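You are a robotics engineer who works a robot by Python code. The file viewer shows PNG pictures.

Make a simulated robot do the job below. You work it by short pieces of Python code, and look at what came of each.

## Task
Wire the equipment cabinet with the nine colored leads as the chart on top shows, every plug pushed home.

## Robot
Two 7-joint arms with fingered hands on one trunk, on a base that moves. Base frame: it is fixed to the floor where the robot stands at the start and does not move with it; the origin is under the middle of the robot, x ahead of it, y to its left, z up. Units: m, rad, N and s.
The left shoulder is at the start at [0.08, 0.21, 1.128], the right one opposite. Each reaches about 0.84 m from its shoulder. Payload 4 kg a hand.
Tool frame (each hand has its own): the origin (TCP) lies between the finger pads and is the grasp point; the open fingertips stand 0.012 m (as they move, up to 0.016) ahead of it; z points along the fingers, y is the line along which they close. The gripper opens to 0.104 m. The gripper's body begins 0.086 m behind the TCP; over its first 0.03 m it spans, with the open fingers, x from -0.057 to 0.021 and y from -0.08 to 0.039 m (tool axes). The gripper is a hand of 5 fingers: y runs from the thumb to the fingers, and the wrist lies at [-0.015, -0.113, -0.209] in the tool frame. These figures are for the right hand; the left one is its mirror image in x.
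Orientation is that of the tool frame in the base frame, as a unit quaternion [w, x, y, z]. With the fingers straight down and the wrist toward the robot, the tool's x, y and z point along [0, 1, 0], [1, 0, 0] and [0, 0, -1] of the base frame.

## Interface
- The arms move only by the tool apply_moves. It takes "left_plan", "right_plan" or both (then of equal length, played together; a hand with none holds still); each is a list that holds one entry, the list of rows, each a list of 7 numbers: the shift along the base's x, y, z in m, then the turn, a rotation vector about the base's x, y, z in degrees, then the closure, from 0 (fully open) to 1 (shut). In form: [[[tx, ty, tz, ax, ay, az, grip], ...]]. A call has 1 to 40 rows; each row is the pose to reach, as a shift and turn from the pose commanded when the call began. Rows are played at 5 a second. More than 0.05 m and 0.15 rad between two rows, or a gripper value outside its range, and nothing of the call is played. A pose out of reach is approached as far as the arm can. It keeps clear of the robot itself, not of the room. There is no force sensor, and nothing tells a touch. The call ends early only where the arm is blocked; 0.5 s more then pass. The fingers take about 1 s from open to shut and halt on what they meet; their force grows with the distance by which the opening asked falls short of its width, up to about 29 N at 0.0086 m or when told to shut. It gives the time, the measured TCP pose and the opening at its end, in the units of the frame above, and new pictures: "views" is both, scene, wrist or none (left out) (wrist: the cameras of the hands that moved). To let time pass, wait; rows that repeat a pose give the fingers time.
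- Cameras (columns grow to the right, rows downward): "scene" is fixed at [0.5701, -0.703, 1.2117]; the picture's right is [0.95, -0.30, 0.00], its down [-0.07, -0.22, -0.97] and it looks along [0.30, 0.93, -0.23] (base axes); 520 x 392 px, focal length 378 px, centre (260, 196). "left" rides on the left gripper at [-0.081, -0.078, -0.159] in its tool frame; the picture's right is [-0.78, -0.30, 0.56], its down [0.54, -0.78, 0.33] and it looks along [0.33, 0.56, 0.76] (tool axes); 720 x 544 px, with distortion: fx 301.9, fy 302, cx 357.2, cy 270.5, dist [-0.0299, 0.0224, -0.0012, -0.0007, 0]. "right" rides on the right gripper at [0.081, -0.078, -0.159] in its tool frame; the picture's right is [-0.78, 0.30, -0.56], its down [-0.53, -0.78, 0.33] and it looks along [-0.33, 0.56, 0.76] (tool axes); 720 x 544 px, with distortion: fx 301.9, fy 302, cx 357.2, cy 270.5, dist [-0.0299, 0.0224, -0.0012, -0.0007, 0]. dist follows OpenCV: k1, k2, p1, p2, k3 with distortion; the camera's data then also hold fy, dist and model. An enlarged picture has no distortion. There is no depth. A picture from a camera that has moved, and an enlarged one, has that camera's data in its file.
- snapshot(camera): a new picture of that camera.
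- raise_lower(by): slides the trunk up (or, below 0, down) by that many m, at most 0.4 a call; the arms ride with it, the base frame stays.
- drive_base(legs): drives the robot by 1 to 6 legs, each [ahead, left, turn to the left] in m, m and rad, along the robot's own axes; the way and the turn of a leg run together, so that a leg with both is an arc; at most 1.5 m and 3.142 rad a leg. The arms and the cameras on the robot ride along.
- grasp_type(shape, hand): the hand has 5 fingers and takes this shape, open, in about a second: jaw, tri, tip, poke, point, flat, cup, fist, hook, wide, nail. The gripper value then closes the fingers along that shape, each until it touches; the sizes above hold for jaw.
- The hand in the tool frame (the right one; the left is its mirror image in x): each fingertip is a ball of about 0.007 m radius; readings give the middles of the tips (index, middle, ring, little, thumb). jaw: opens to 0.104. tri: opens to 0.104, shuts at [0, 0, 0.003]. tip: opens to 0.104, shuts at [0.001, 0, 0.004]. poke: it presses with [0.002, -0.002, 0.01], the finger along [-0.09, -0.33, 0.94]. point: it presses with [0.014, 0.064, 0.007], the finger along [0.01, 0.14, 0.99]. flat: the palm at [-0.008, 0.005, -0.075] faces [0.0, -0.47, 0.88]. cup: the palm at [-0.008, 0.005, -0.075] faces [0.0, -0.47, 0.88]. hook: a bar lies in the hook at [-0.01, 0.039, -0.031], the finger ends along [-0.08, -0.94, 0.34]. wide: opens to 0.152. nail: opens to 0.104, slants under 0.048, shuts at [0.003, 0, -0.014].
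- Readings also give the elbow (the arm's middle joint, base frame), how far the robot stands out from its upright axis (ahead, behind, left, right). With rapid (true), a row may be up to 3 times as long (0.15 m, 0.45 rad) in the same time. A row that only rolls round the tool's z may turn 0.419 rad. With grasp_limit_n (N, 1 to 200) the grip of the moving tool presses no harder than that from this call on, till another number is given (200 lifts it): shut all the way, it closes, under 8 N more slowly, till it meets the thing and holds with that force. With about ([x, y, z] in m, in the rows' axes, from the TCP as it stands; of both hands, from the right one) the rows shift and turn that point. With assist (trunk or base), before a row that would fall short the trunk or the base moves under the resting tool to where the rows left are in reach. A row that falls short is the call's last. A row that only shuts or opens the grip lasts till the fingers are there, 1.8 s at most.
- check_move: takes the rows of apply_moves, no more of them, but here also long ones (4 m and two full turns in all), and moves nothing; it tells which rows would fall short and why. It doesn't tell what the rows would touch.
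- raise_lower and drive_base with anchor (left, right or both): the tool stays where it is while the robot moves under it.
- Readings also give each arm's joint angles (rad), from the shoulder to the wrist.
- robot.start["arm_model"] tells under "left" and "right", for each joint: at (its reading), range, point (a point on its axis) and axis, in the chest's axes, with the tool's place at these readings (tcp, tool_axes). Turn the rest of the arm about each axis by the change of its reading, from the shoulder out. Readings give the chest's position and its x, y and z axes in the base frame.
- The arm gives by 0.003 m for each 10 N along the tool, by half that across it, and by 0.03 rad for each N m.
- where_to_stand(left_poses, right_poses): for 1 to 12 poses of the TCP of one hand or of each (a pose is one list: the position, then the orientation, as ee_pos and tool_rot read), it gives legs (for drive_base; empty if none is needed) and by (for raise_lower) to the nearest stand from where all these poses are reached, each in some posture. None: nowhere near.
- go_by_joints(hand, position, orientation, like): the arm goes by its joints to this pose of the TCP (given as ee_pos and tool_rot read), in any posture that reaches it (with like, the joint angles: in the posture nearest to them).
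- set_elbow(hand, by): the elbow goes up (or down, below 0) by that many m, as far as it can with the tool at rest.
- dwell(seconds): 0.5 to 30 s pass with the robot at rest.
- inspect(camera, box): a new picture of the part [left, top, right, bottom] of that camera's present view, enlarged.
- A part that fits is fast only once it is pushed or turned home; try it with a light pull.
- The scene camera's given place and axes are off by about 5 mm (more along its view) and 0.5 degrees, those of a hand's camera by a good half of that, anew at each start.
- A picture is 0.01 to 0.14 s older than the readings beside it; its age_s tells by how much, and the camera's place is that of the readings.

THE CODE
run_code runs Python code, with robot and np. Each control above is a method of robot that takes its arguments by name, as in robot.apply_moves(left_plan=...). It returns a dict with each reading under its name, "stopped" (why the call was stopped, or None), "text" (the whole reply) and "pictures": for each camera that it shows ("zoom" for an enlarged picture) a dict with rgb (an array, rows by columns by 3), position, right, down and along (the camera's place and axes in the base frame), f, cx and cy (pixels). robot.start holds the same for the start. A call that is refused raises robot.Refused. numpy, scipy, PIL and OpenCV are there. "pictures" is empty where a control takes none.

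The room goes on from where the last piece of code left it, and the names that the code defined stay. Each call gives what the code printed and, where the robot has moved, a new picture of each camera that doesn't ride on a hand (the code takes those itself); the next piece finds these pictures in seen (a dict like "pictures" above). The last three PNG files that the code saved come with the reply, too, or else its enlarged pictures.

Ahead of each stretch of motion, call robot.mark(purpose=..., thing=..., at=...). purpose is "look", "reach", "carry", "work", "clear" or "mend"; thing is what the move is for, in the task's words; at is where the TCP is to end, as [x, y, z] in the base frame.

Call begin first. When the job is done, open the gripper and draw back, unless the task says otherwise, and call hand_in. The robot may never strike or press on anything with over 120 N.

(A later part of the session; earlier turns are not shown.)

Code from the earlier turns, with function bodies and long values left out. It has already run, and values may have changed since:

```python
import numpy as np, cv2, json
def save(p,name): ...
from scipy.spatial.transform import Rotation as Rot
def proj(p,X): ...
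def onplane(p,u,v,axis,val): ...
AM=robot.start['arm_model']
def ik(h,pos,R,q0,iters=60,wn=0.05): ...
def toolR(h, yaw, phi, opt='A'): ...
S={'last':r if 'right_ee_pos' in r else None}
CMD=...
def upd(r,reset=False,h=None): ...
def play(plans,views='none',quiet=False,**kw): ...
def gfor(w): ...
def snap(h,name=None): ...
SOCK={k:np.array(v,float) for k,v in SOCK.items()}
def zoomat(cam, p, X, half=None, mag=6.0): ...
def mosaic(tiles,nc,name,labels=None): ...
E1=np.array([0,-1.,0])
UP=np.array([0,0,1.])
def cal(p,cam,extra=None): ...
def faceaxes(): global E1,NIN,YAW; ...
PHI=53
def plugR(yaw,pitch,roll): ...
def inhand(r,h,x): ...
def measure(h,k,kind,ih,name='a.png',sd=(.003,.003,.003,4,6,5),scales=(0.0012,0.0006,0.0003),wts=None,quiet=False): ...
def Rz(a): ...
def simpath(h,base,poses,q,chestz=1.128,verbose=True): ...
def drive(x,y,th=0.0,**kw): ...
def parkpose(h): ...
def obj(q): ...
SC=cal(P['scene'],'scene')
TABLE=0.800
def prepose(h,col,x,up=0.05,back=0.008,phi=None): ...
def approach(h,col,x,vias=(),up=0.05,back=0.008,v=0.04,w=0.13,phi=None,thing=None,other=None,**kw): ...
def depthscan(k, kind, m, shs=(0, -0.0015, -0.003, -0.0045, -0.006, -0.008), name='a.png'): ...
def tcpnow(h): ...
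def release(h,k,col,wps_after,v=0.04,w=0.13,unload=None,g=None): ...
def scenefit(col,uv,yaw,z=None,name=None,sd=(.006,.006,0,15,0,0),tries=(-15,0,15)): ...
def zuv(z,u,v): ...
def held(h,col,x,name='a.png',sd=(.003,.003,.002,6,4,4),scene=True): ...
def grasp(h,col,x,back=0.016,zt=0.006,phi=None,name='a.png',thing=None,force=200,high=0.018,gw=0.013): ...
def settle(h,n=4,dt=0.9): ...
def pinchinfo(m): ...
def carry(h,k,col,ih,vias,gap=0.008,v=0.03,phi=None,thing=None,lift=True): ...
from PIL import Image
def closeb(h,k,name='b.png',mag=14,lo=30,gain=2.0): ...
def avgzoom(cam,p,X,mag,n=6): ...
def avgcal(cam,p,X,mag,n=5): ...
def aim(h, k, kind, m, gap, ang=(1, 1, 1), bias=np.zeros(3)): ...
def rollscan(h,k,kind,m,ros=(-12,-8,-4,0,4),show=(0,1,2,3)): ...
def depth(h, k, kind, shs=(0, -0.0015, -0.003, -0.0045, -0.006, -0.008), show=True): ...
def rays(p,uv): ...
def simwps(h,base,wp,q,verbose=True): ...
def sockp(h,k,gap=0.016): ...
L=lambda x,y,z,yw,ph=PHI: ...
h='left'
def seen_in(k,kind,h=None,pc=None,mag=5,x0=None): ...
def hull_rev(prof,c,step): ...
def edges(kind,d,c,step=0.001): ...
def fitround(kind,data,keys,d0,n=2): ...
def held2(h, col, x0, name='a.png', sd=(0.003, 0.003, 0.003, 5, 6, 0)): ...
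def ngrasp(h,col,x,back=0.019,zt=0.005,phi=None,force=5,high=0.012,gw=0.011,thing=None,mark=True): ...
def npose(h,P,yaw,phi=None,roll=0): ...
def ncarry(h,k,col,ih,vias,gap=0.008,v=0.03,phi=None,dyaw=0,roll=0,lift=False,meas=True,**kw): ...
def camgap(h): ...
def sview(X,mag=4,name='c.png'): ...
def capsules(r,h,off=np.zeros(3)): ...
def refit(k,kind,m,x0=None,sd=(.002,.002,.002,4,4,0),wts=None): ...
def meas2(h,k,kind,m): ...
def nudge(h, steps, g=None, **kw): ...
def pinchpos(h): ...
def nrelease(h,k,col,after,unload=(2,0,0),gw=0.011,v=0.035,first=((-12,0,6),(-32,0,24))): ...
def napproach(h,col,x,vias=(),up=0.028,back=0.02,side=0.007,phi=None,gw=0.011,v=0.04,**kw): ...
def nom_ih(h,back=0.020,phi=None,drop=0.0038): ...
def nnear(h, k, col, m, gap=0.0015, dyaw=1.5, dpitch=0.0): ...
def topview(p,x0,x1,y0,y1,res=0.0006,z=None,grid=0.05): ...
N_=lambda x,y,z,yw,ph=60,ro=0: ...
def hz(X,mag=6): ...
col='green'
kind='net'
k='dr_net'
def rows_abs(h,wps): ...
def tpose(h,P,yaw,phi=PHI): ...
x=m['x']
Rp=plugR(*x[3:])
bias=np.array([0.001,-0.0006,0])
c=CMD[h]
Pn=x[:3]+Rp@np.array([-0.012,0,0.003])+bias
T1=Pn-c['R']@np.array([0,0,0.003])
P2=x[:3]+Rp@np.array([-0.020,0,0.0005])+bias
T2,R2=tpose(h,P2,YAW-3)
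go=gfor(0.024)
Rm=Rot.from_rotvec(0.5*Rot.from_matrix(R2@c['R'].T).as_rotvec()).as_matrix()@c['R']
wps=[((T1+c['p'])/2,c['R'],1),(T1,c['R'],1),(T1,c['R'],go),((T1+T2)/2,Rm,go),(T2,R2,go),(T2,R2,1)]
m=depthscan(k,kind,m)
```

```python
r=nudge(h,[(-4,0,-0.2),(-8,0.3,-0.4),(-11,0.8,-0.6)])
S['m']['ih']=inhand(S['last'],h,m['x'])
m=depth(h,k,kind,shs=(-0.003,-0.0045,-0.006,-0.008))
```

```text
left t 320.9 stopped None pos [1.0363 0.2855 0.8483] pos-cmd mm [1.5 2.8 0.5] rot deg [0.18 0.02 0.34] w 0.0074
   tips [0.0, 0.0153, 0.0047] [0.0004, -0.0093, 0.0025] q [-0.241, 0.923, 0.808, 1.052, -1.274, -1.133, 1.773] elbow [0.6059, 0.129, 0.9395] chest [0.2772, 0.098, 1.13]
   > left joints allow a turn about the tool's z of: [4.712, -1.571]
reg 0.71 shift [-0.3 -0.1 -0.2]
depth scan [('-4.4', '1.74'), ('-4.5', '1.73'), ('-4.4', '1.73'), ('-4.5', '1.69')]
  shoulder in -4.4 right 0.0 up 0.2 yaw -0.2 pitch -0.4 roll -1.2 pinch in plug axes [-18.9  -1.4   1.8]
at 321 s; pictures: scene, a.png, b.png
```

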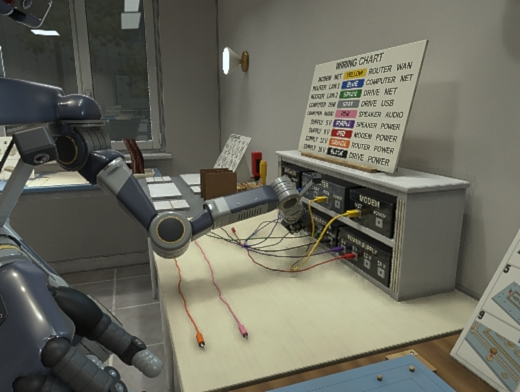

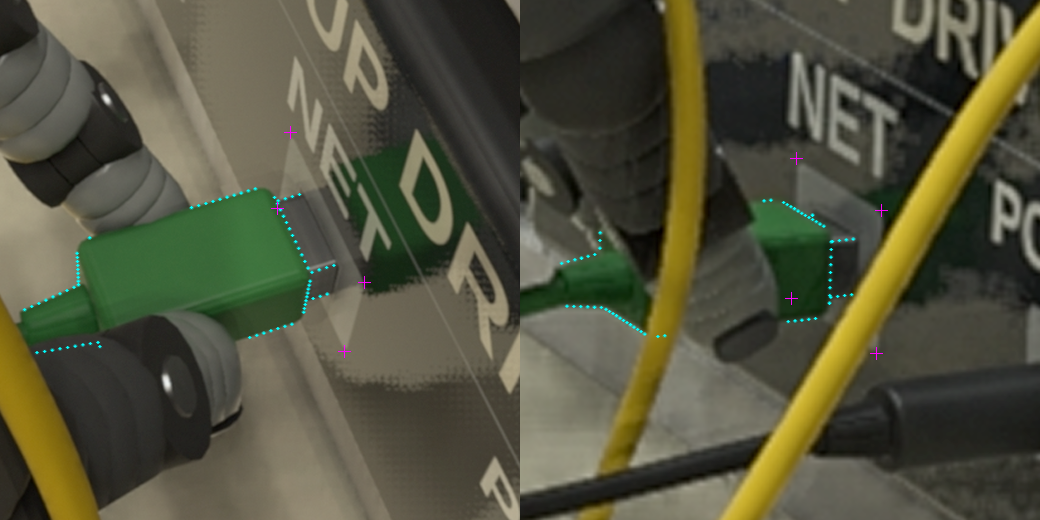

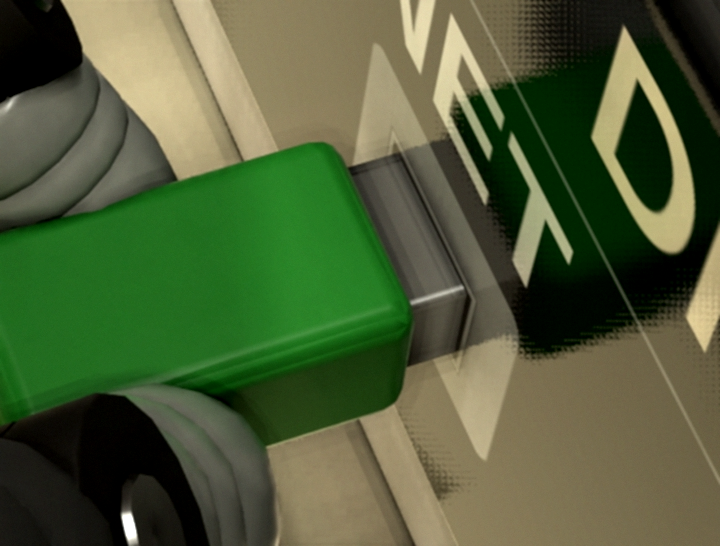

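```python
r=nudge(h,[(2.5,0.2,0.1),(5,0.8,0.2),(7.5,1.5,0.4),(10,2.0,0.5),(12.5,2.4,0.6)])
m=depth(h,k,kind)
```

```text
left t 322.2 stopped None pos [1.0411 0.284  0.8484] pos-cmd mm [-6.3  3.1  0. ] rot deg [0.15 0.38 0.82] w 0.0073
   tips [-0.0002, 0.0164, 0.0044] [0.0019, -0.0078, 0.0025] q [-0.211, 0.953, 0.794, 0.986, -1.295, -1.138, 1.803] elbow [0.6131, 0.132, 0.9469] chest [0.2748, 0.0978, 1.1288]
   > left joints allow a turn about the tool's z of: [4.538, -1.396]
reg 0.65 shift [0.2 0.  0.1]
depth scan [('-0.9', '1.79'), ('-0.9', '1.79'), ('-0.9', '1.77'), ('-0.9', '1.75'), ('-0.9', '1.69'), ('-1.0', '1.50')]
  shoulder in -0.9 right 0.2 up 0.3 yaw -2.1 pitch -0.4 roll -1.1 pinch in plug axes [-17.4  -0.7   1.2]
at 322 s; pictures: scene, a.png, b.png
```

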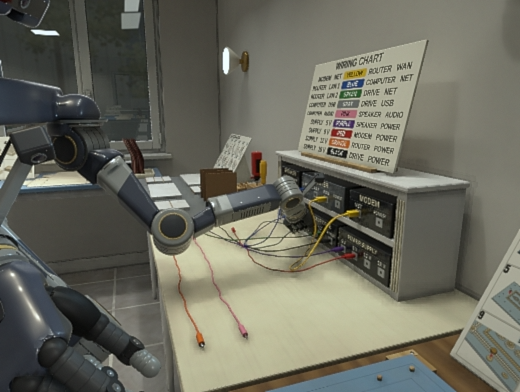

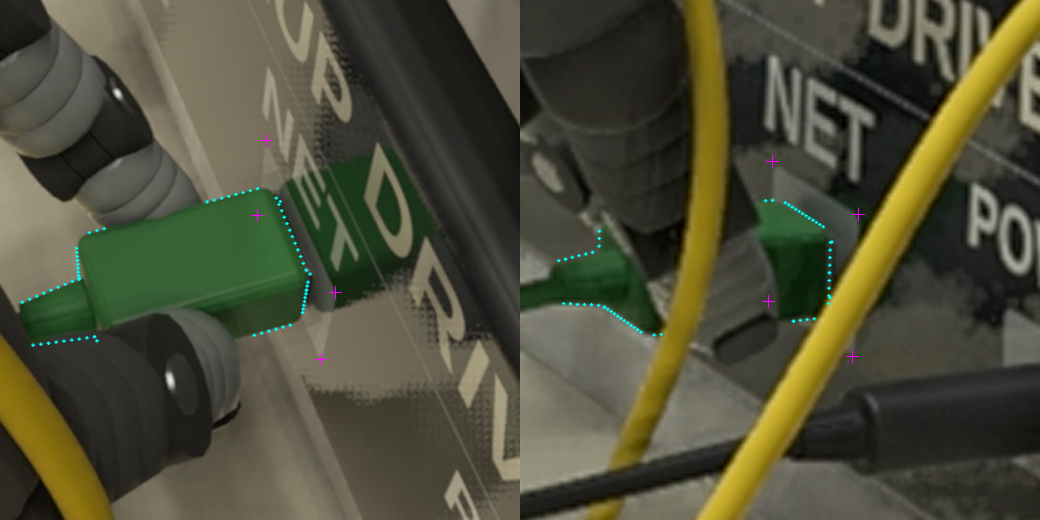

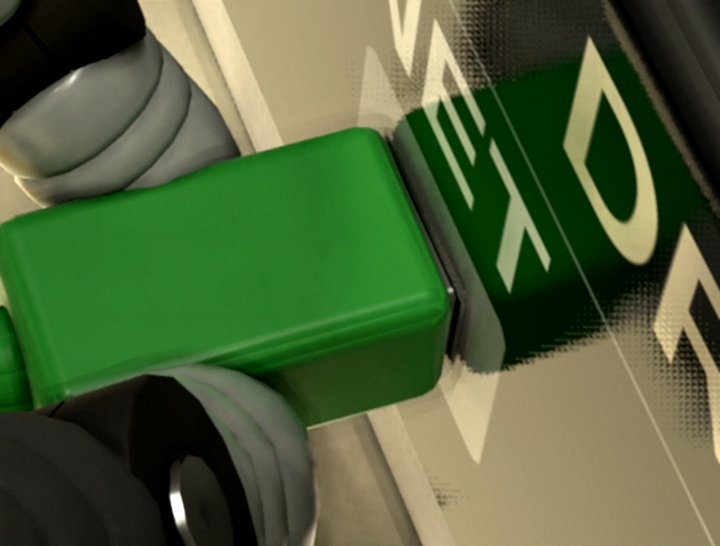

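```python
r=nudge(h,[(0.3,1.5,0),(1.5,2.4,0),(2.6,2.9,0)])
m=depth(h,k,kind,shs=(0,-0.0015,-0.003))
```

```text
left t 323.0 stopped None pos [1.042  0.2828 0.8488] pos-cmd mm [-8.2  4.7  0.4] rot deg [0.18 0.53 1.07] w 0.0077
   tips [0.0, 0.0175, 0.0047] [0.0024, -0.006, 0.0008] q [-0.208, 0.96, 0.791, 0.97, -1.304, -1.141, 1.815] elbow [0.6158, 0.1339, 0.9471] chest [0.2743, 0.0978, 1.1291]
   > left joints allow a turn about the tool's z of: [4.538, -1.396]
reg 0.62 shift [ 0.3 -0.6 -0.2]
depth scan [('-0.4', '1.78'), ('-0.4', '1.78'), ('-0.4', '1.76')]
  shoulder in -0.4 right 0.4 up 0.3 yaw -0.5 pitch -0.8 roll -0.7 pinch in plug axes [-17.3  -0.5   1.6]
at 323 s; pictures: scene, a.png, b.png
```

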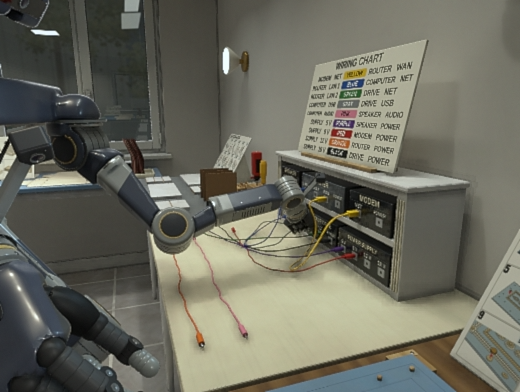

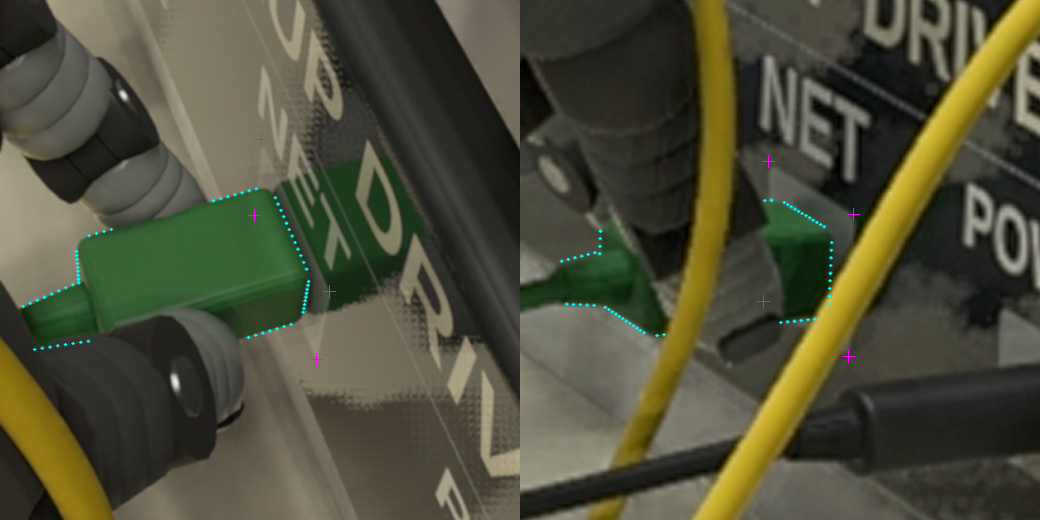

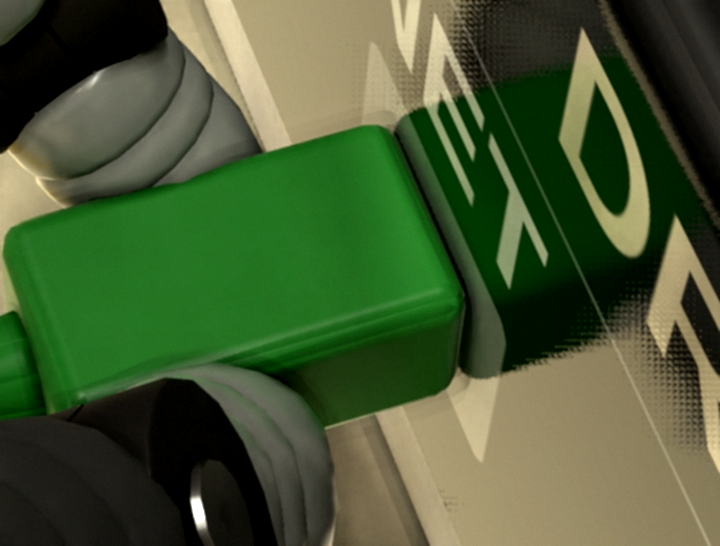

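```python
r=nudge(h,[(-3,-2.5,0),(-6,-5,0),(-9,-7.3,-0.1),(-11.5,-9,-0.2)])
m=depth(h,k,kind,shs=(0,-0.0015,-0.003))
```

```text
left t 324.1 stopped None pos [1.0389 0.2849 0.8487] pos-cmd mm [ 0.6 -1.7  0.5] rot deg [ 0.18 -0.2  -0.02] w 0.0077
   tips [0.0, 0.0175, 0.0047] [-0.0001, -0.0075, 0.0027] q [-0.225, 0.93, 0.799, 1.035, -1.269, -1.126, 1.775] elbow [0.6094, 0.1321, 0.938] chest [0.2773, 0.0972, 1.129]
   > left joints allow a turn about the tool's z of: [4.712, -1.571]
reg 0.68 shift [ 1.1 -0.1  0.3]
depth scan [('-0.5', '1.74'), ('-0.4', '1.72'), ('-0.5', '1.71')]
  shoulder in -0.5 right 0.4 up 0.4 yaw -0.9 pitch -0.7 roll -1.7 pinch in plug axes [-17.6   0.    0.3]
at 324 s; pictures: scene, a.png, b.png
```

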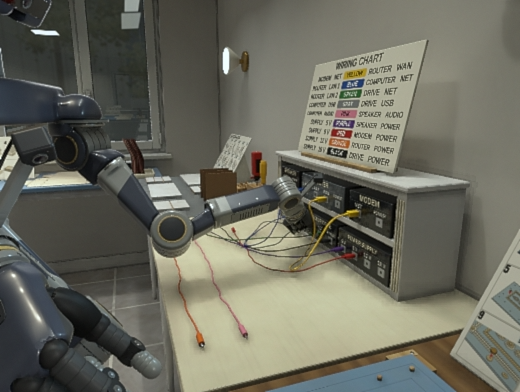

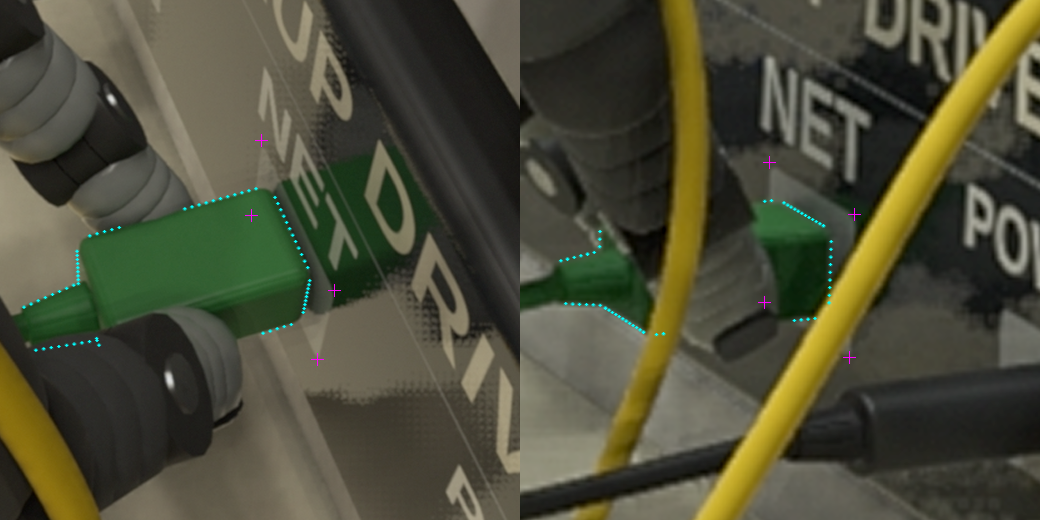

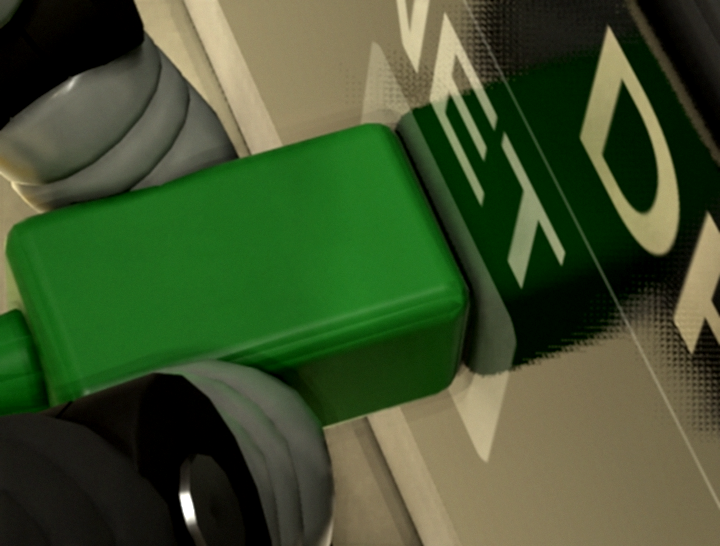

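```python
pk,Rk=parkpose(h); print(pk)
r=release(h,k,col,[(np.array([0.90,0.33,0.97]),toolR(h,-12,50)),(pk,Rk)],unload=NIN*0.001-E1*0.0032,g=gfor(0.025))
zs=cal(zoomat('scene',SC,np.array([0.76,0.5,0.80]),mag=5),'scene'); Image.fromarray(cv2.resize(zs['rgb'],(1040,784),interpolation=cv2.INTER_CUBIC)).save('a.png')
p=snap(h,'b.png'); pc=cal(p,h); Image.fromarray(topview(pc,0.56,1.05,0.2,0.78)).save('c.png')
```

```text
[0.8391 0.3428 1.01  ]
left t 327.0 stopped None pos [0.8393 0.3426 1.0112] pos-cmd mm [ 0.2 -0.2  1.2] rot deg [0.02 0.03 0.01] w 0.0285
   tips [-0.0005, 0.0219, 0.004] [-0.0004, -0.0236, 0.0029] q [-0.14, 0.867, 1.084, 2.21, -0.148, -1.744, 0.297] elbow [0.6096, 0.1478, 0.9248] chest [0.2757, 0.0979, 1.1284]
   > left joints allow a turn about the tool's z of: [4.189, -2.443]
at 327 s; pictures: scene, a.png, b.png, c.png
```

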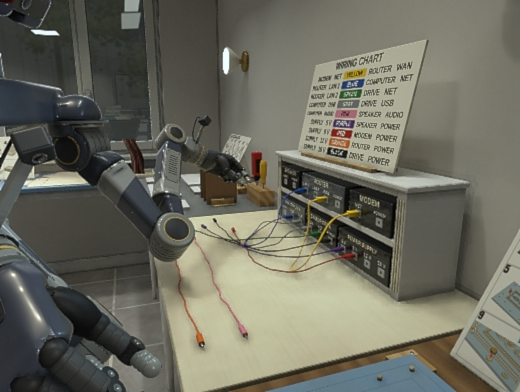

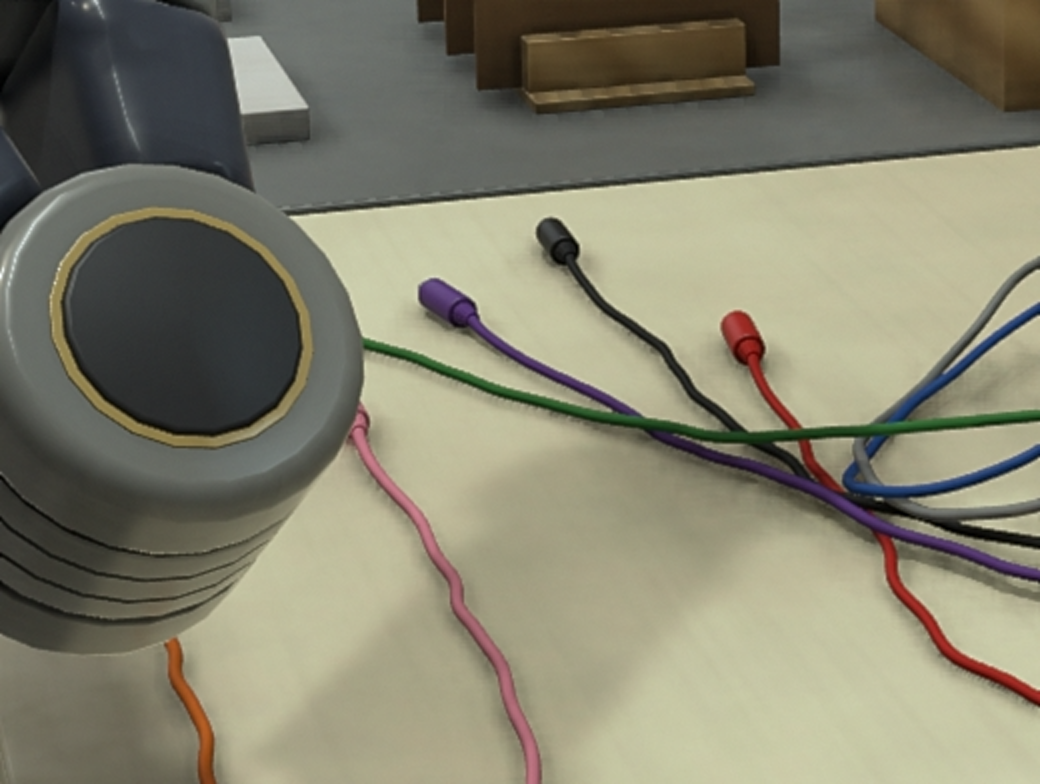

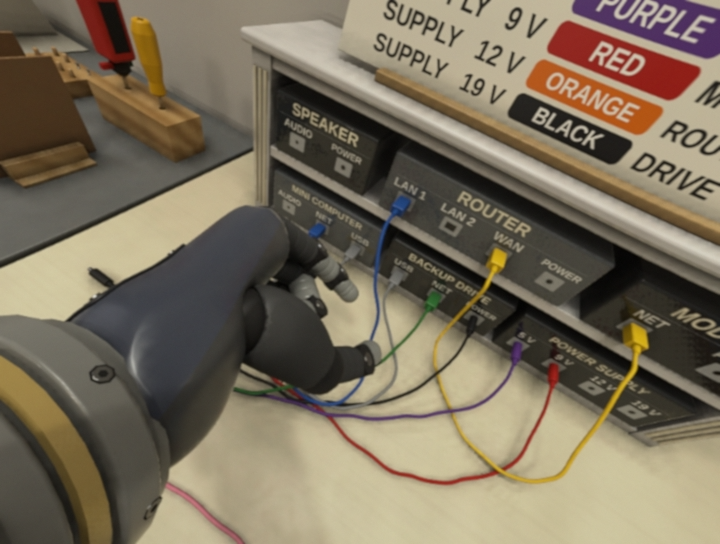

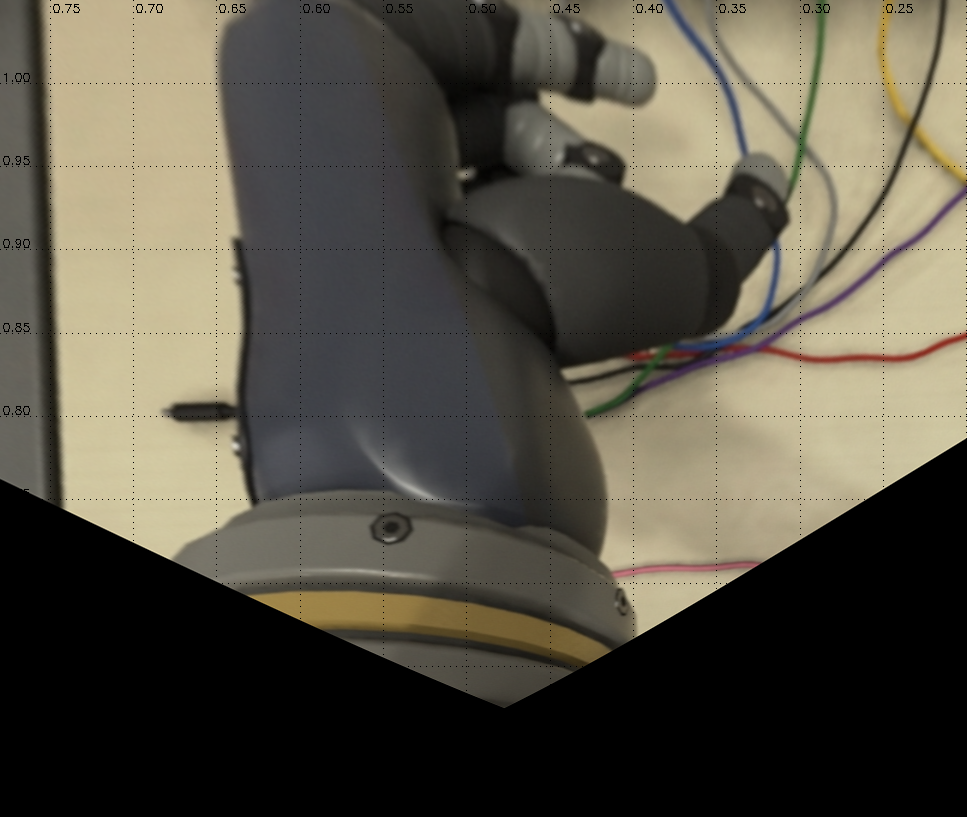

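```python
pc=cal(S['m']['p'],h); Image.fromarray(topview(pc,0.56,0.95,0.3,0.78,z=TABLE+0.006)).save('a.png'); save(S['m']['p'],'b.png')
xpl=scenefit('purple',proj(SC,onplane(zs,447/2,302/2,2,0.8055))[0],110); o1=S['ov']
xkl=scenefit('black',proj(SC,onplane(zs,557/2,240/2,2,0.8055))[0],92); o2=S['ov']
xrl=scenefit('red',proj(SC,onplane(zs,742/2,335/2,2,0.8055))[0],90); o3=S['ov']
mosaic([o1,o2,o3],3,'c.png')
```

```text
purple [  0.7447   0.6056   0.8054 103.6796   0.       0.    ] 1.30
black [ 0.8     0.6723  0.8054 91.0353  0.      0.    ] 1.23
red [ 0.8423  0.5348  0.8054 85.5674  0.      0.    ] 1.22
at 327 s; pictures: a.png, b.png, c.png
```

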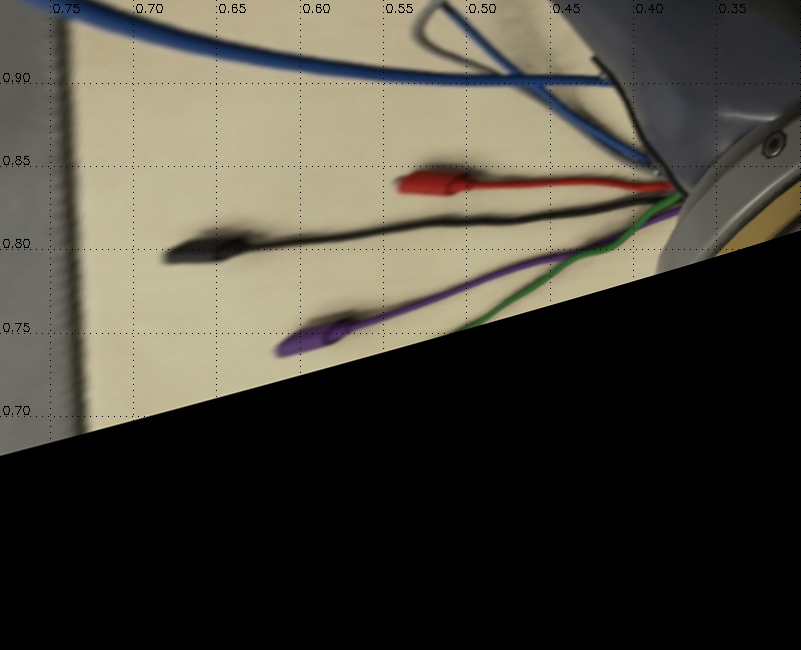

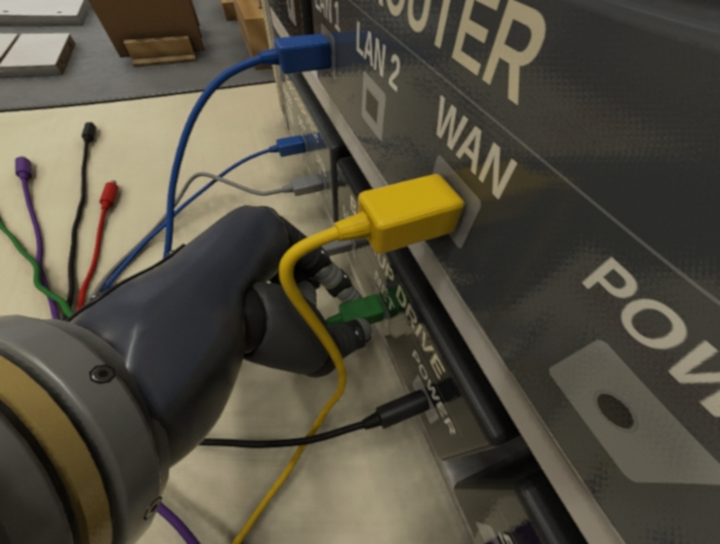

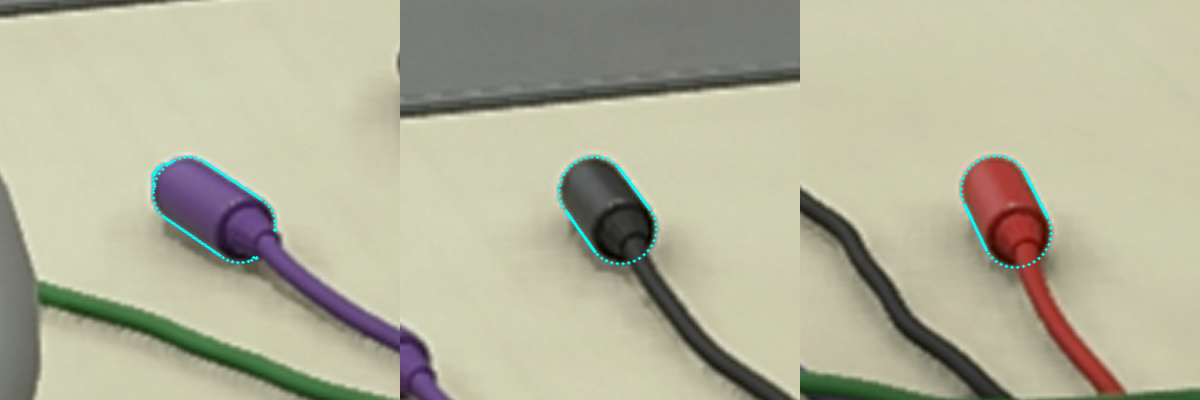

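```python
Rr_=lambda x,y,z,yw,ph=PHI:(np.array([x,y,z]),toolR('right',yw,ph)); Nr_=lambda x,y,z,yw,ph=60,ro=0:npose('right',(x,y,z),yw,ph,ro)
def nsock(h,k,ro=0): return npose(h,SOCK[k]-NIN*0.02+UP*0.004,YAW,58,ro)
def best_margin(h,base,pose,seeds):
    out=-1
    for q in seeds:
        B=np.array([base[0],base[1],1.128]); RB=Rz(base[2]); qq,e,pts=ik(h,RB.T@(pose[0]-B)-[0.003,0,0],RB.T@pose[1],q,iters=40)
        lo,hi=np.array(AM[h]['range']).T; mar=np.min(np.minimum(qq-lo,hi-qq)); out=max(out,mar if e<0.002 else -e)
    return out
seeds=[np.array([-1.0,1.0,1.4,1.9,-0.3,-1.2,0.0])]; seeds2=[np.array([-0.6,1.1,1.0,1.0,-1.5,-1.2,1.9])]
P_={'gL':(Rr_(0.69,0.60,0.81,118),seeds),'lan2':(sockp('right','lan2'),seeds2),'pL':(Nr_(0.749,0.586,0.808,104),seeds),'spp':(nsock('right','sp_power'),seeds2),'kL':(Nr_(0.80,0.652,0.808,91),seeds)}
res=[]
for bx in(0.24,0.28,0.32):
  for by in(0.45,0.52,0.59,0.66):
    for bt in(10,22,35):
        ms=[best_margin('right',(bx,by,bt),p_,s_) for p_,s_ in P_.values()]; res.append((min(ms),(bx,by,bt),np.round(ms,2)))
res.sort(key=lambda a:-a[0])
for a in res[:10]: print(a)
```

```text
(np.float64(0.49170328373832906), (0.24, 0.45, 35), array([0.49, 0.84, 0.66, 0.59, 0.84]))
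(np.float64(0.47558210956432223), (0.28, 0.45, 35), array([0.48, 0.83, 0.53, 0.59, 0.64]))
(np.float64(0.4235112225320756), (0.24, 0.52, 22), array([0.42, 0.87, 0.62, 0.51, 0.78]))
(np.float64(0.39839573191525707), (0.28, 0.52, 10), array([0.47, 0.83, 0.51, 0.4 , 0.56]))
(np.float64(0.39683707080228814), (0.28, 0.45, 22), array([0.4 , 0.78, 0.46, 0.53, 0.59]))
(np.float64(0.38299389967102715), (0.28, 0.52, 22), array([0.38, 0.86, 0.52, 0.62, 0.59]))
(np.float64(0.3788107082286678), (0.32, 0.45, 35), array([0.38, 0.82, 0.43, 0.59, 0.44]))
(np.float64(0.36574456936984023), (0.28, 0.59, 10), array([0.37, 0.91, 0.54, 0.67, 0.6 ]))
(np.float64(0.35238746713776514), (0.32, 0.52, 22), array([0.35, 0.85, 0.42, 0.62, 0.37]))
(np.float64(0.3420713269983915), (0.24, 0.52, 35), array([0.34, 0.91, 0.55, 0.68, 0.75]))
at 327 s; pictures: none, as the robot has not moved
```

```python
robot.mark(purpose='reach',thing='green lead plug',at=[0.69,0.60,0.808])
r=drive(0.27,0.51,np.radians(20)); h='right'
print(r['right_ee_pos'],r['right_elbow'],r['right_joint angles'],r['left_ee_pos'])
zs=cal(zoomat('scene',SC,np.array([0.70,0.56,0.80]),mag=6),'scene'); Image.fromarray(cv2.resize(zs['rgb'],(1040,784),interpolation=cv2.INTER_CUBIC)).save('a.png')
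p=snap(h,'b.png'); pc=cal(p,h); Image.fromarray(topview(pc,0.56,0.95,0.3,0.78,z=TABLE+0.006)).save('c.png')
```

```text
base [0.272, 0.517, 0.338] None
[0.8363, 0.2633, 1.0104] [0.5905, 0.4206, 0.8969] [-0.017, 0.726, 0.906, 2.208, -0.042, -1.754, 0.473] [0.5568, 1.0565, 1.0111]
at 330 s; pictures: scene, a.png, b.png, c.png
```

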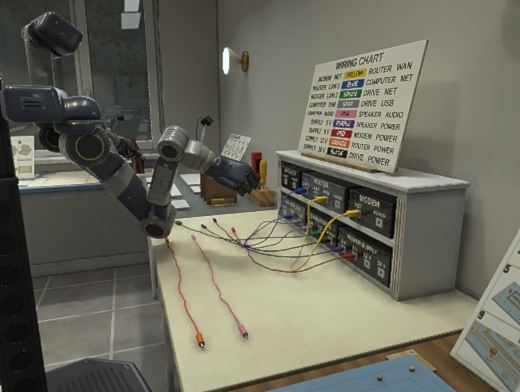

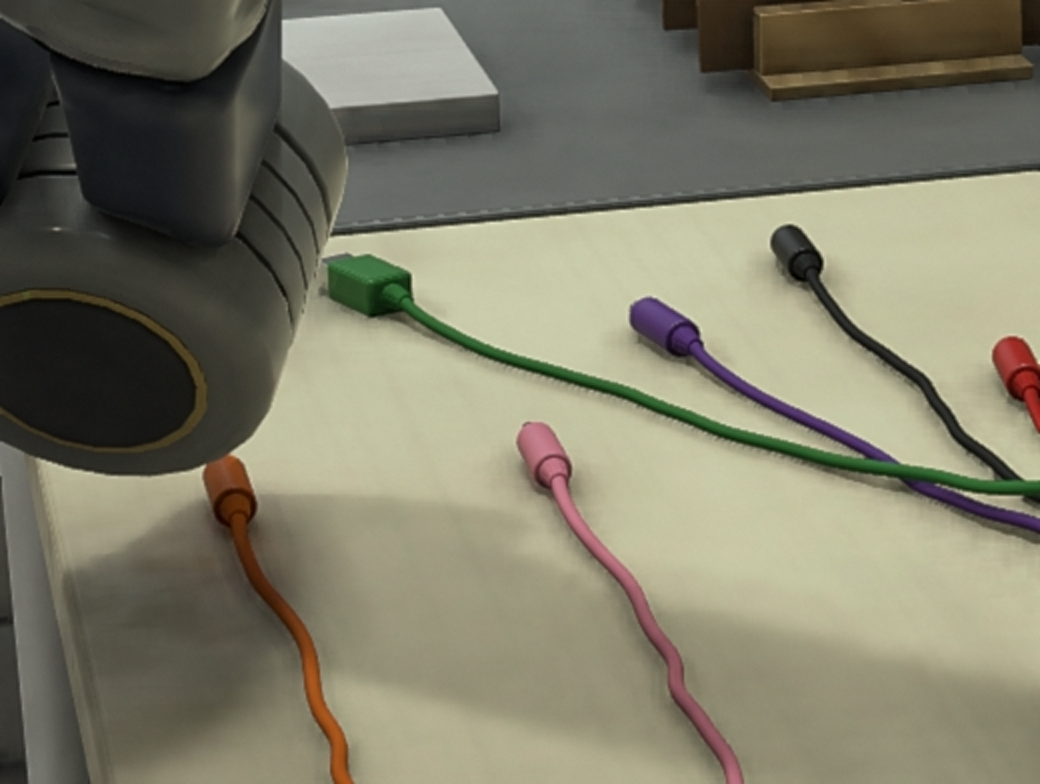

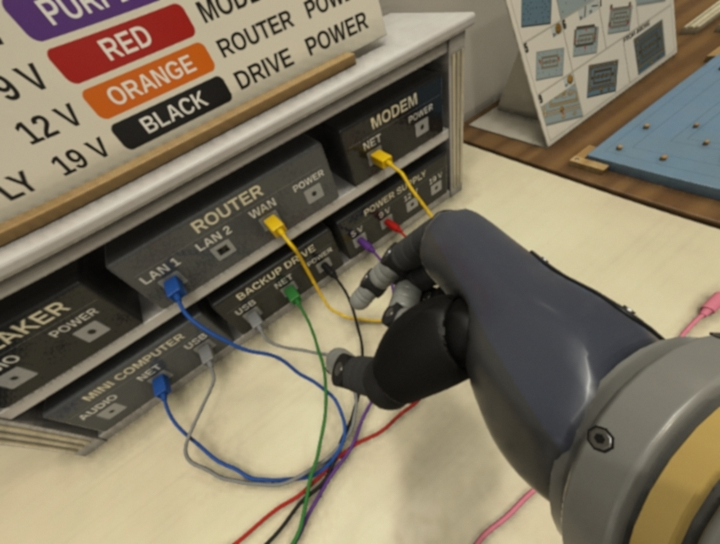

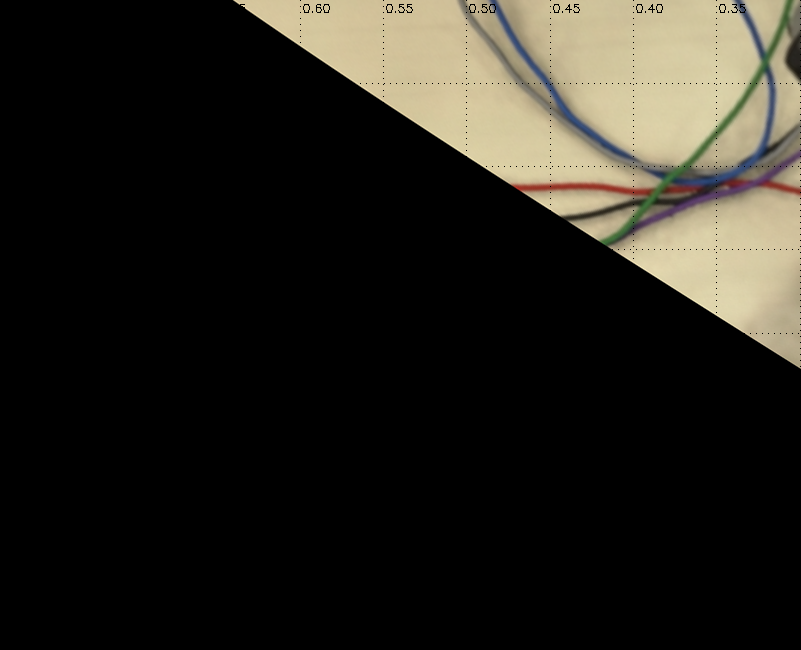

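```python
xgl=scenefit('green',proj(SC,onplane(zs,370/2,283/2,2,0.8059))[0],108); o1=S['ov']
xpk=scenefit('pink',proj(SC,onplane(zs,543/2,453/2,2,0.805))[0],92); o2=S['ov']
xol=scenefit('orange',proj(SC,onplane(zs,230/2,487/2,2,0.8055))[0],92); o3=S['ov']
mosaic([o1,o2,o3],3,'a.png')
def simv(h,wp,n=3,q=None,base=None):
    b0=S['last']['robot x, y, heading']; base=base or (b0[0],b0[1],np.degrees(b0[2])); q=np.array(S['last'][h+'_joint angles']) if q is None else q
    for i in range(len(wp)-1):
        seg=[(wp[i][0]*(1-t)+wp[i+1][0]*t,Rot.from_rotvec(t*Rot.from_matrix(wp[i+1][1]@wp[i][1].T).as_rotvec()).as_matrix()@wp[i][1]) for t in np.arange(1,n+1)/n]
        q,_,_=simpath(h,base,seg,q)
    return q
pre,Rg=prepose(h,'green',xgl,0.03,0.003)
q=simv(h,[(CMD[h]['p'],CMD[h]['R']),Rr_(0.76,0.48,0.97,78,48),(pre,Rg)])
```

```text
green [  0.6617   0.6731   0.8059 111.4318   0.       0.    ] 1.00
pink [ 0.6977  0.4994  0.805  92.4099  0.      0.    ] 1.02
orange [ 0.6125  0.4929  0.8054 91.9357  0.      0.    ] 0.99
[0.811 0.336 0.997] err 0.0000 margin 0.18 [-0.03  0.56  0.78  2.29  0.13 -1.83  0.52] elbow [0.549 0.411 0.867] rel [ 0.23 -0.19]
[0.785 0.408 0.983] err 0.0000 margin 0.18 [ 0.04  0.41  0.5   2.33  0.27 -1.83  0.64] elbow [0.512 0.383 0.846] rel [ 0.18 -0.21]
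[0.76 0.48 0.97] err 0.0000 margin 0.21 [ 0.12  0.35  0.18  2.33  0.34 -1.8   0.72] elbow [0.497 0.365 0.839] rel [ 0.16 -0.22]
[0.726 0.537 0.925] err 0.0000 margin 0.25 [ 0.06  0.14  0.03  2.32  0.35 -1.59  0.67] elbow [0.438 0.351 0.828] rel [ 0.1  -0.21]
[0.691 0.594 0.88 ] err 0.0000 margin 0.33 [-0.04  0.02 -0.07  2.24  0.33 -1.41  0.6 ] elbow [0.404 0.337 0.828] rel [ 0.06 -0.21]
[0.657 0.651 0.835] err 0.0000 margin 0.47 [-0.13 -0.01 -0.17  2.1   0.32 -1.27  0.53] elbow [0.397 0.33  0.828] rel [ 0.06 -0.22]
at 330 s; pictures: a.png
```

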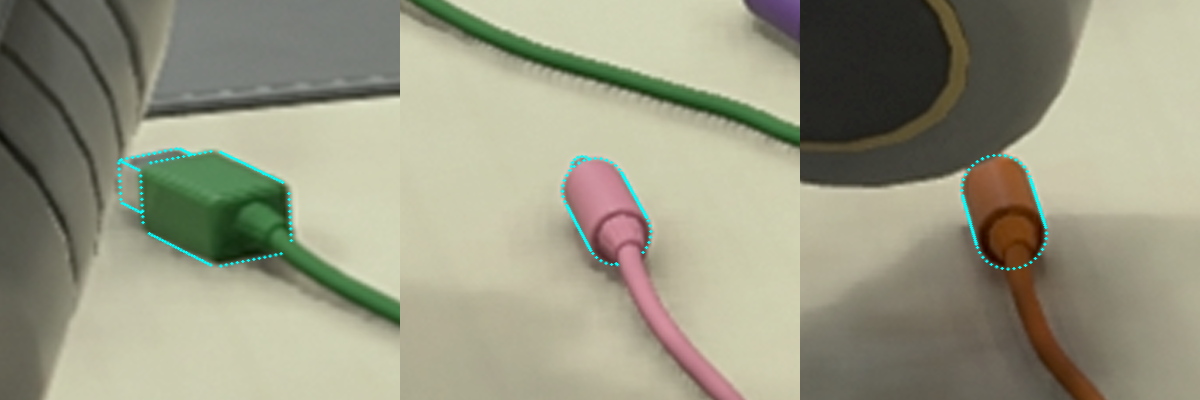

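```python
for via in [Rr_(0.72,0.46,1.03,80,55),Rr_(0.74,0.50,1.02,95,56),Rr_(0.76,0.45,1.03,90,60)]:
    q=simv(h,[(CMD[h]['p'],CMD[h]['R']),via,(pre,Rg)],n=4); print()
```

```text
[0.807 0.312 1.015] err 0.0000 margin 0.08 [-0.03  0.73  0.84  2.29  0.   -1.93  0.4 ] elbow [0.587 0.426 0.895] rel [ 0.27 -0.19]
[0.778 0.362 1.02 ] err 0.0327 margin 0.00 [-0.02  0.72  0.71  2.36  0.04 -2.01  0.41] elbow [0.586 0.422 0.893] rel [ 0.26 -0.19]
[0.749 0.411 1.025] err 0.0182 margin 0.00 [ 0.78  0.67 -0.29  2.39  0.61 -2.01  1.03] elbow [0.569 0.265 0.882] rel [ 0.2  -0.34]
[0.72 0.46 1.03] err 0.0000 margin 0.16 [ 1.35  1.32 -1.05  2.4   1.15 -1.5   1.61] elbow [0.553 0.089 1.043] rel [ 0.12 -0.5 ]
[0.704 0.508 0.981] err 0.0000 margin 0.14 [ 1.29  1.23 -1.34  2.43  0.92 -1.34  1.61] elbow [0.562 0.103 1.023] rel [ 0.14 -0.49]
[0.688 0.555 0.933] err 0.0000 margin 0.19 [ 1.21  1.05 -1.57  2.38  0.67 -1.24  1.54] elbow [0.568 0.132 0.978] rel [ 0.15 -0.46]
[0.672 0.603 0.884] err 0.0000 margin 0.30 [ 1.15  0.85 -1.73  2.26  0.5  -1.14  1.4 ] elbow [0.558 0.166 0.931] rel [ 0.15 -0.43]
[0.657 0.651 0.835] err 0.0000 margin 0.47 [ 1.08  0.67 -1.79  2.1   0.43 -1.01  1.22] elbow [0.543 0.201 0.896] rel [ 0.15 -0.39]

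[0.812 0.322 1.013] err 0.0000 margin 0.09 [ 0.06  0.66  0.74  2.26  0.12 -1.91  0.46] elbow [0.578 0.404 0.882] rel [ 0.25 -0.21]
[0.788 0.382 1.015] err 0.0000 margin 0.05 [ 0.5   0.57  0.11  2.29  0.45 -1.96  0.73] elbow [0.558 0.322 0.864] rel [ 0.21 -0.28]
[0.764 0.441 1.018] err 0.0000 margin 0.28 [ 1.18  0.85 -0.8   2.28  0.91 -1.69  1.15] elbow [0.549 0.174 0.918] rel [ 0.15 -0.42]
[0.74 0.5  1.02] err 0.0000 margin 0.33 [ 1.23  1.25 -1.1   2.23  1.19 -1.38  1.3 ] elbow [0.578 0.112 1.025] rel [ 0.15 -0.48]
[0.719 0.538 0.974] err 0.0000 margin 0.29 [ 1.2   1.17 -1.32  2.28  1.   -1.25  1.35] elbow [0.579 0.122 1.006] rel [ 0.16 -0.47]
[0.698 0.575 0.928] err 0.0000 margin 0.30 [ 1.15  1.01 -1.51  2.27  0.77 -1.19  1.34] elbow [0.577 0.146 0.967] rel [ 0.16 -0.45]
[0.677 0.613 0.882] err 0.0000 margin 0.36 [ 1.11  0.8  -1.66  2.21  0.57 -1.13  1.26] elbow [0.558 0.178 0.921] rel [ 0.16 -0.41]
[0.657 0.651 0.835] err 0.0000 margin 0.47 [ 1.09  0.63 -1.78  2.1   0.43 -1.03  1.17] elbow [0.533 0.206 0.887] rel [ 0.14 -0.38]

[0.817 0.31  1.015] err 0.0000 margin 0.08 [ 0.04  0.73  0.78  2.23  0.05 -1.92  0.39] elbow [0.592 0.412 0.894] rel [ 0.27 -0.2 ]
[0.798 0.357 1.02 ] err 0.0035 margin 0.00 [ 0.43  0.64  0.24  2.24  0.36 -2.01  0.63] elbow [0.578 0.333 0.875] rel [ 0.23 -0.27]
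[0.779 0.403 1.025] err 0.0000 margin 0.32 [ 1.27  0.95 -0.8   2.23  0.97 -1.69  1.14] elbow [0.545 0.147 0.941] rel [ 0.13 -0.44]
[0.76 0.45 1.03] err 0.0000 margin 0.38 [ 1.34  1.32 -1.05  2.18  1.26 -1.42  1.24] elbow [0.557 0.091 1.045] rel [ 0.13 -0.5 ]
[0.734 0.5   0.981] err 0.0000 margin 0.30 [ 1.29  1.23 -1.27  2.27  1.08 -1.29  1.31] elbow [0.563 0.104 1.022] rel [ 0.14 -0.49]
[0.708 0.55  0.933] err 0.0000 margin 0.28 [ 1.21  1.07 -1.49  2.28  0.83 -1.2   1.34] elbow [0.57  0.13  0.983] rel [ 0.15 -0.46]
[0.682 0.601 0.884] err 0.0000 margin 0.34 [ 1.14  0.85 -1.66  2.22  0.59 -1.13  1.29] elbow [0.56  0.167 0.932] rel [ 0.16 -0.43]
[0.657 0.651 0.835] err 0.0000 margin 0.47 [ 1.09  0.64 -1.78  2.1   0.43 -1.02  1.19] elbow [0.537 0.204 0.89 ] rel [ 0.15 -0.38]
at 330 s; pictures: none, as the robot has not moved
```

```python
q=simv(h,[(CMD[h]['p'],CMD[h]['R']),Rr_(0.77,0.48,0.96,75,48),(pre,Rg)],n=4,q=np.array([-0.255,1.009,1.22,2.222,-0.258,-1.695,0.145])); print()
q=simv(h,[(CMD[h]['p'],CMD[h]['R']),Rr_(0.77,0.44,0.97,66,42),(pre,Rg)],n=4); print()
```

```text
[0.82  0.317 0.998] err 0.0000 margin 0.30 [-0.42  1.23  1.41  2.26 -0.38 -1.68 -0.18] elbow [0.606 0.552 1.025] rel [ 0.33 -0.08]
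[0.803 0.372 0.985] err 0.0000 margin 0.26 [-0.6   1.46  1.57  2.31 -0.5  -1.6  -0.46] elbow [0.577 0.595 1.095] rel [ 0.31 -0.03]
[0.787 0.426 0.973] err 0.0000 margin 0.24 [-0.75  1.52  1.64  2.32 -0.53 -1.55 -0.57] elbow [0.536 0.618 1.114] rel [0.28 0.01]
[0.77 0.48 0.96] err 0.0000 margin 0.25 [-0.92  1.5   1.66  2.31 -0.52 -1.52 -0.58] elbow [0.489 0.634 1.11 ] rel [0.24 0.04]
[0.742 0.523 0.929] err 0.0000 margin 0.26 [-1.06  1.41  1.78  2.31 -0.39 -1.52 -0.63] elbow [0.447 0.639 1.084] rel [0.21 0.06]
[0.713 0.565 0.898] err 0.0000 margin 0.29 [-1.22  1.31  1.87  2.27 -0.27 -1.5  -0.65] elbow [0.401 0.635 1.058] rel [0.16 0.07]
[0.685 0.608 0.867] err 0.0000 margin 0.37 [-1.35  1.26  1.95  2.2  -0.19 -1.44 -0.69] elbow [0.362 0.627 1.044] rel [0.12 0.07]
[0.657 0.651 0.835] err 0.0000 margin 0.42 [-1.45  1.25  2.01  2.09 -0.17 -1.38 -0.77] elbow [0.337 0.62  1.042] rel [0.1  0.08]

[0.82  0.307 1.   ] err 0.0000 margin 0.23 [-0.05  0.6   0.86  2.27  0.08 -1.78  0.53] elbow [0.558 0.417 0.874] rel [ 0.24 -0.19]
[0.803 0.352 0.99 ] err 0.0000 margin 0.24 [-0.01  0.44  0.7   2.32  0.21 -1.76  0.65] elbow [0.519 0.394 0.85 ] rel [ 0.19 -0.2 ]
[0.787 0.396 0.98 ] err 0.0000 margin 0.20 [ 0.04  0.32  0.51  2.37  0.28 -1.71  0.74] elbow [0.486 0.375 0.838] rel [ 0.16 -0.2 ]
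[0.77 0.44 0.97] err 0.0000 margin 0.18 [ 0.05  0.23  0.36  2.39  0.31 -1.66  0.8 ] elbow [0.462 0.364 0.832] rel [ 0.13 -0.21]
[0.742 0.493 0.936] err 0.0000 margin 0.19 [-0.02  0.07  0.26  2.38  0.34 -1.52  0.74] elbow [0.416 0.349 0.827] rel [ 0.08 -0.21]
[0.713 0.545 0.903] err 0.0000 margin 0.24 [-0.12 -0.02  0.17  2.33  0.34 -1.4   0.67] elbow [0.391 0.335 0.828] rel [ 0.05 -0.21]
[0.685 0.598 0.869] err 0.0000 margin 0.33 [-0.22 -0.05  0.09  2.23  0.33 -1.32  0.6 ] elbow [0.386 0.327 0.829] rel [ 0.04 -0.22]
[0.657 0.651 0.835] err 0.0000 margin 0.47 [-0.31 -0.01  0.    2.1   0.32 -1.27  0.53] elbow [0.397 0.33  0.828] rel [ 0.06 -0.22]
at 330 s; pictures: none, as the robot has not moved
```

```python
robot.mark(purpose='reach',thing='green lead plug',at=[float(a) for a in xgl[:3]-0.016*plugR(xgl[3],0,0)[:,0]])
r=robot.set_elbow(hand=h,by=0.07); upd(r); print(r['right_elbow'],r['right_joint angles'])
col='green'; kind='net'
x1=approach(h,col,xgl,vias=[((0.77,0.48,0.96),toolR(h,75,48))],up=0.03,back=0.003,sd=(.004,.006,0,6,1,1))
```

```text
[0.6193, 0.4929, 0.9656] [-0.23, 1.016, 1.218, 2.21, -0.258, -1.703, 0.138]
right t 334.8 stopped None pos [0.6553 0.6516 0.8365] pos-cmd mm [-1.2  0.9  1. ] rot deg [-0.08  0.01  0.06] w 0.0279
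   tips [0.0, 0.0211, 0.0042] [-0.0002, -0.0227, 0.0043] q [-1.758, 0.478, 1.716, 2.094, 0.147, -1.375, 0.066] elbow [0.3294, 0.4493, 0.8634] chest [0.2731, 0.5133, 1.1263]
   > right joints allow a turn about the tool's z of: [3.84, -3.84]
green lying [  0.6628   0.6722   0.8059 113.227   -0.502    0.237 ] fit 0.98 moved [ 1.2 -0.9  0. ]
at 335 s; pictures: scene, a.png
```

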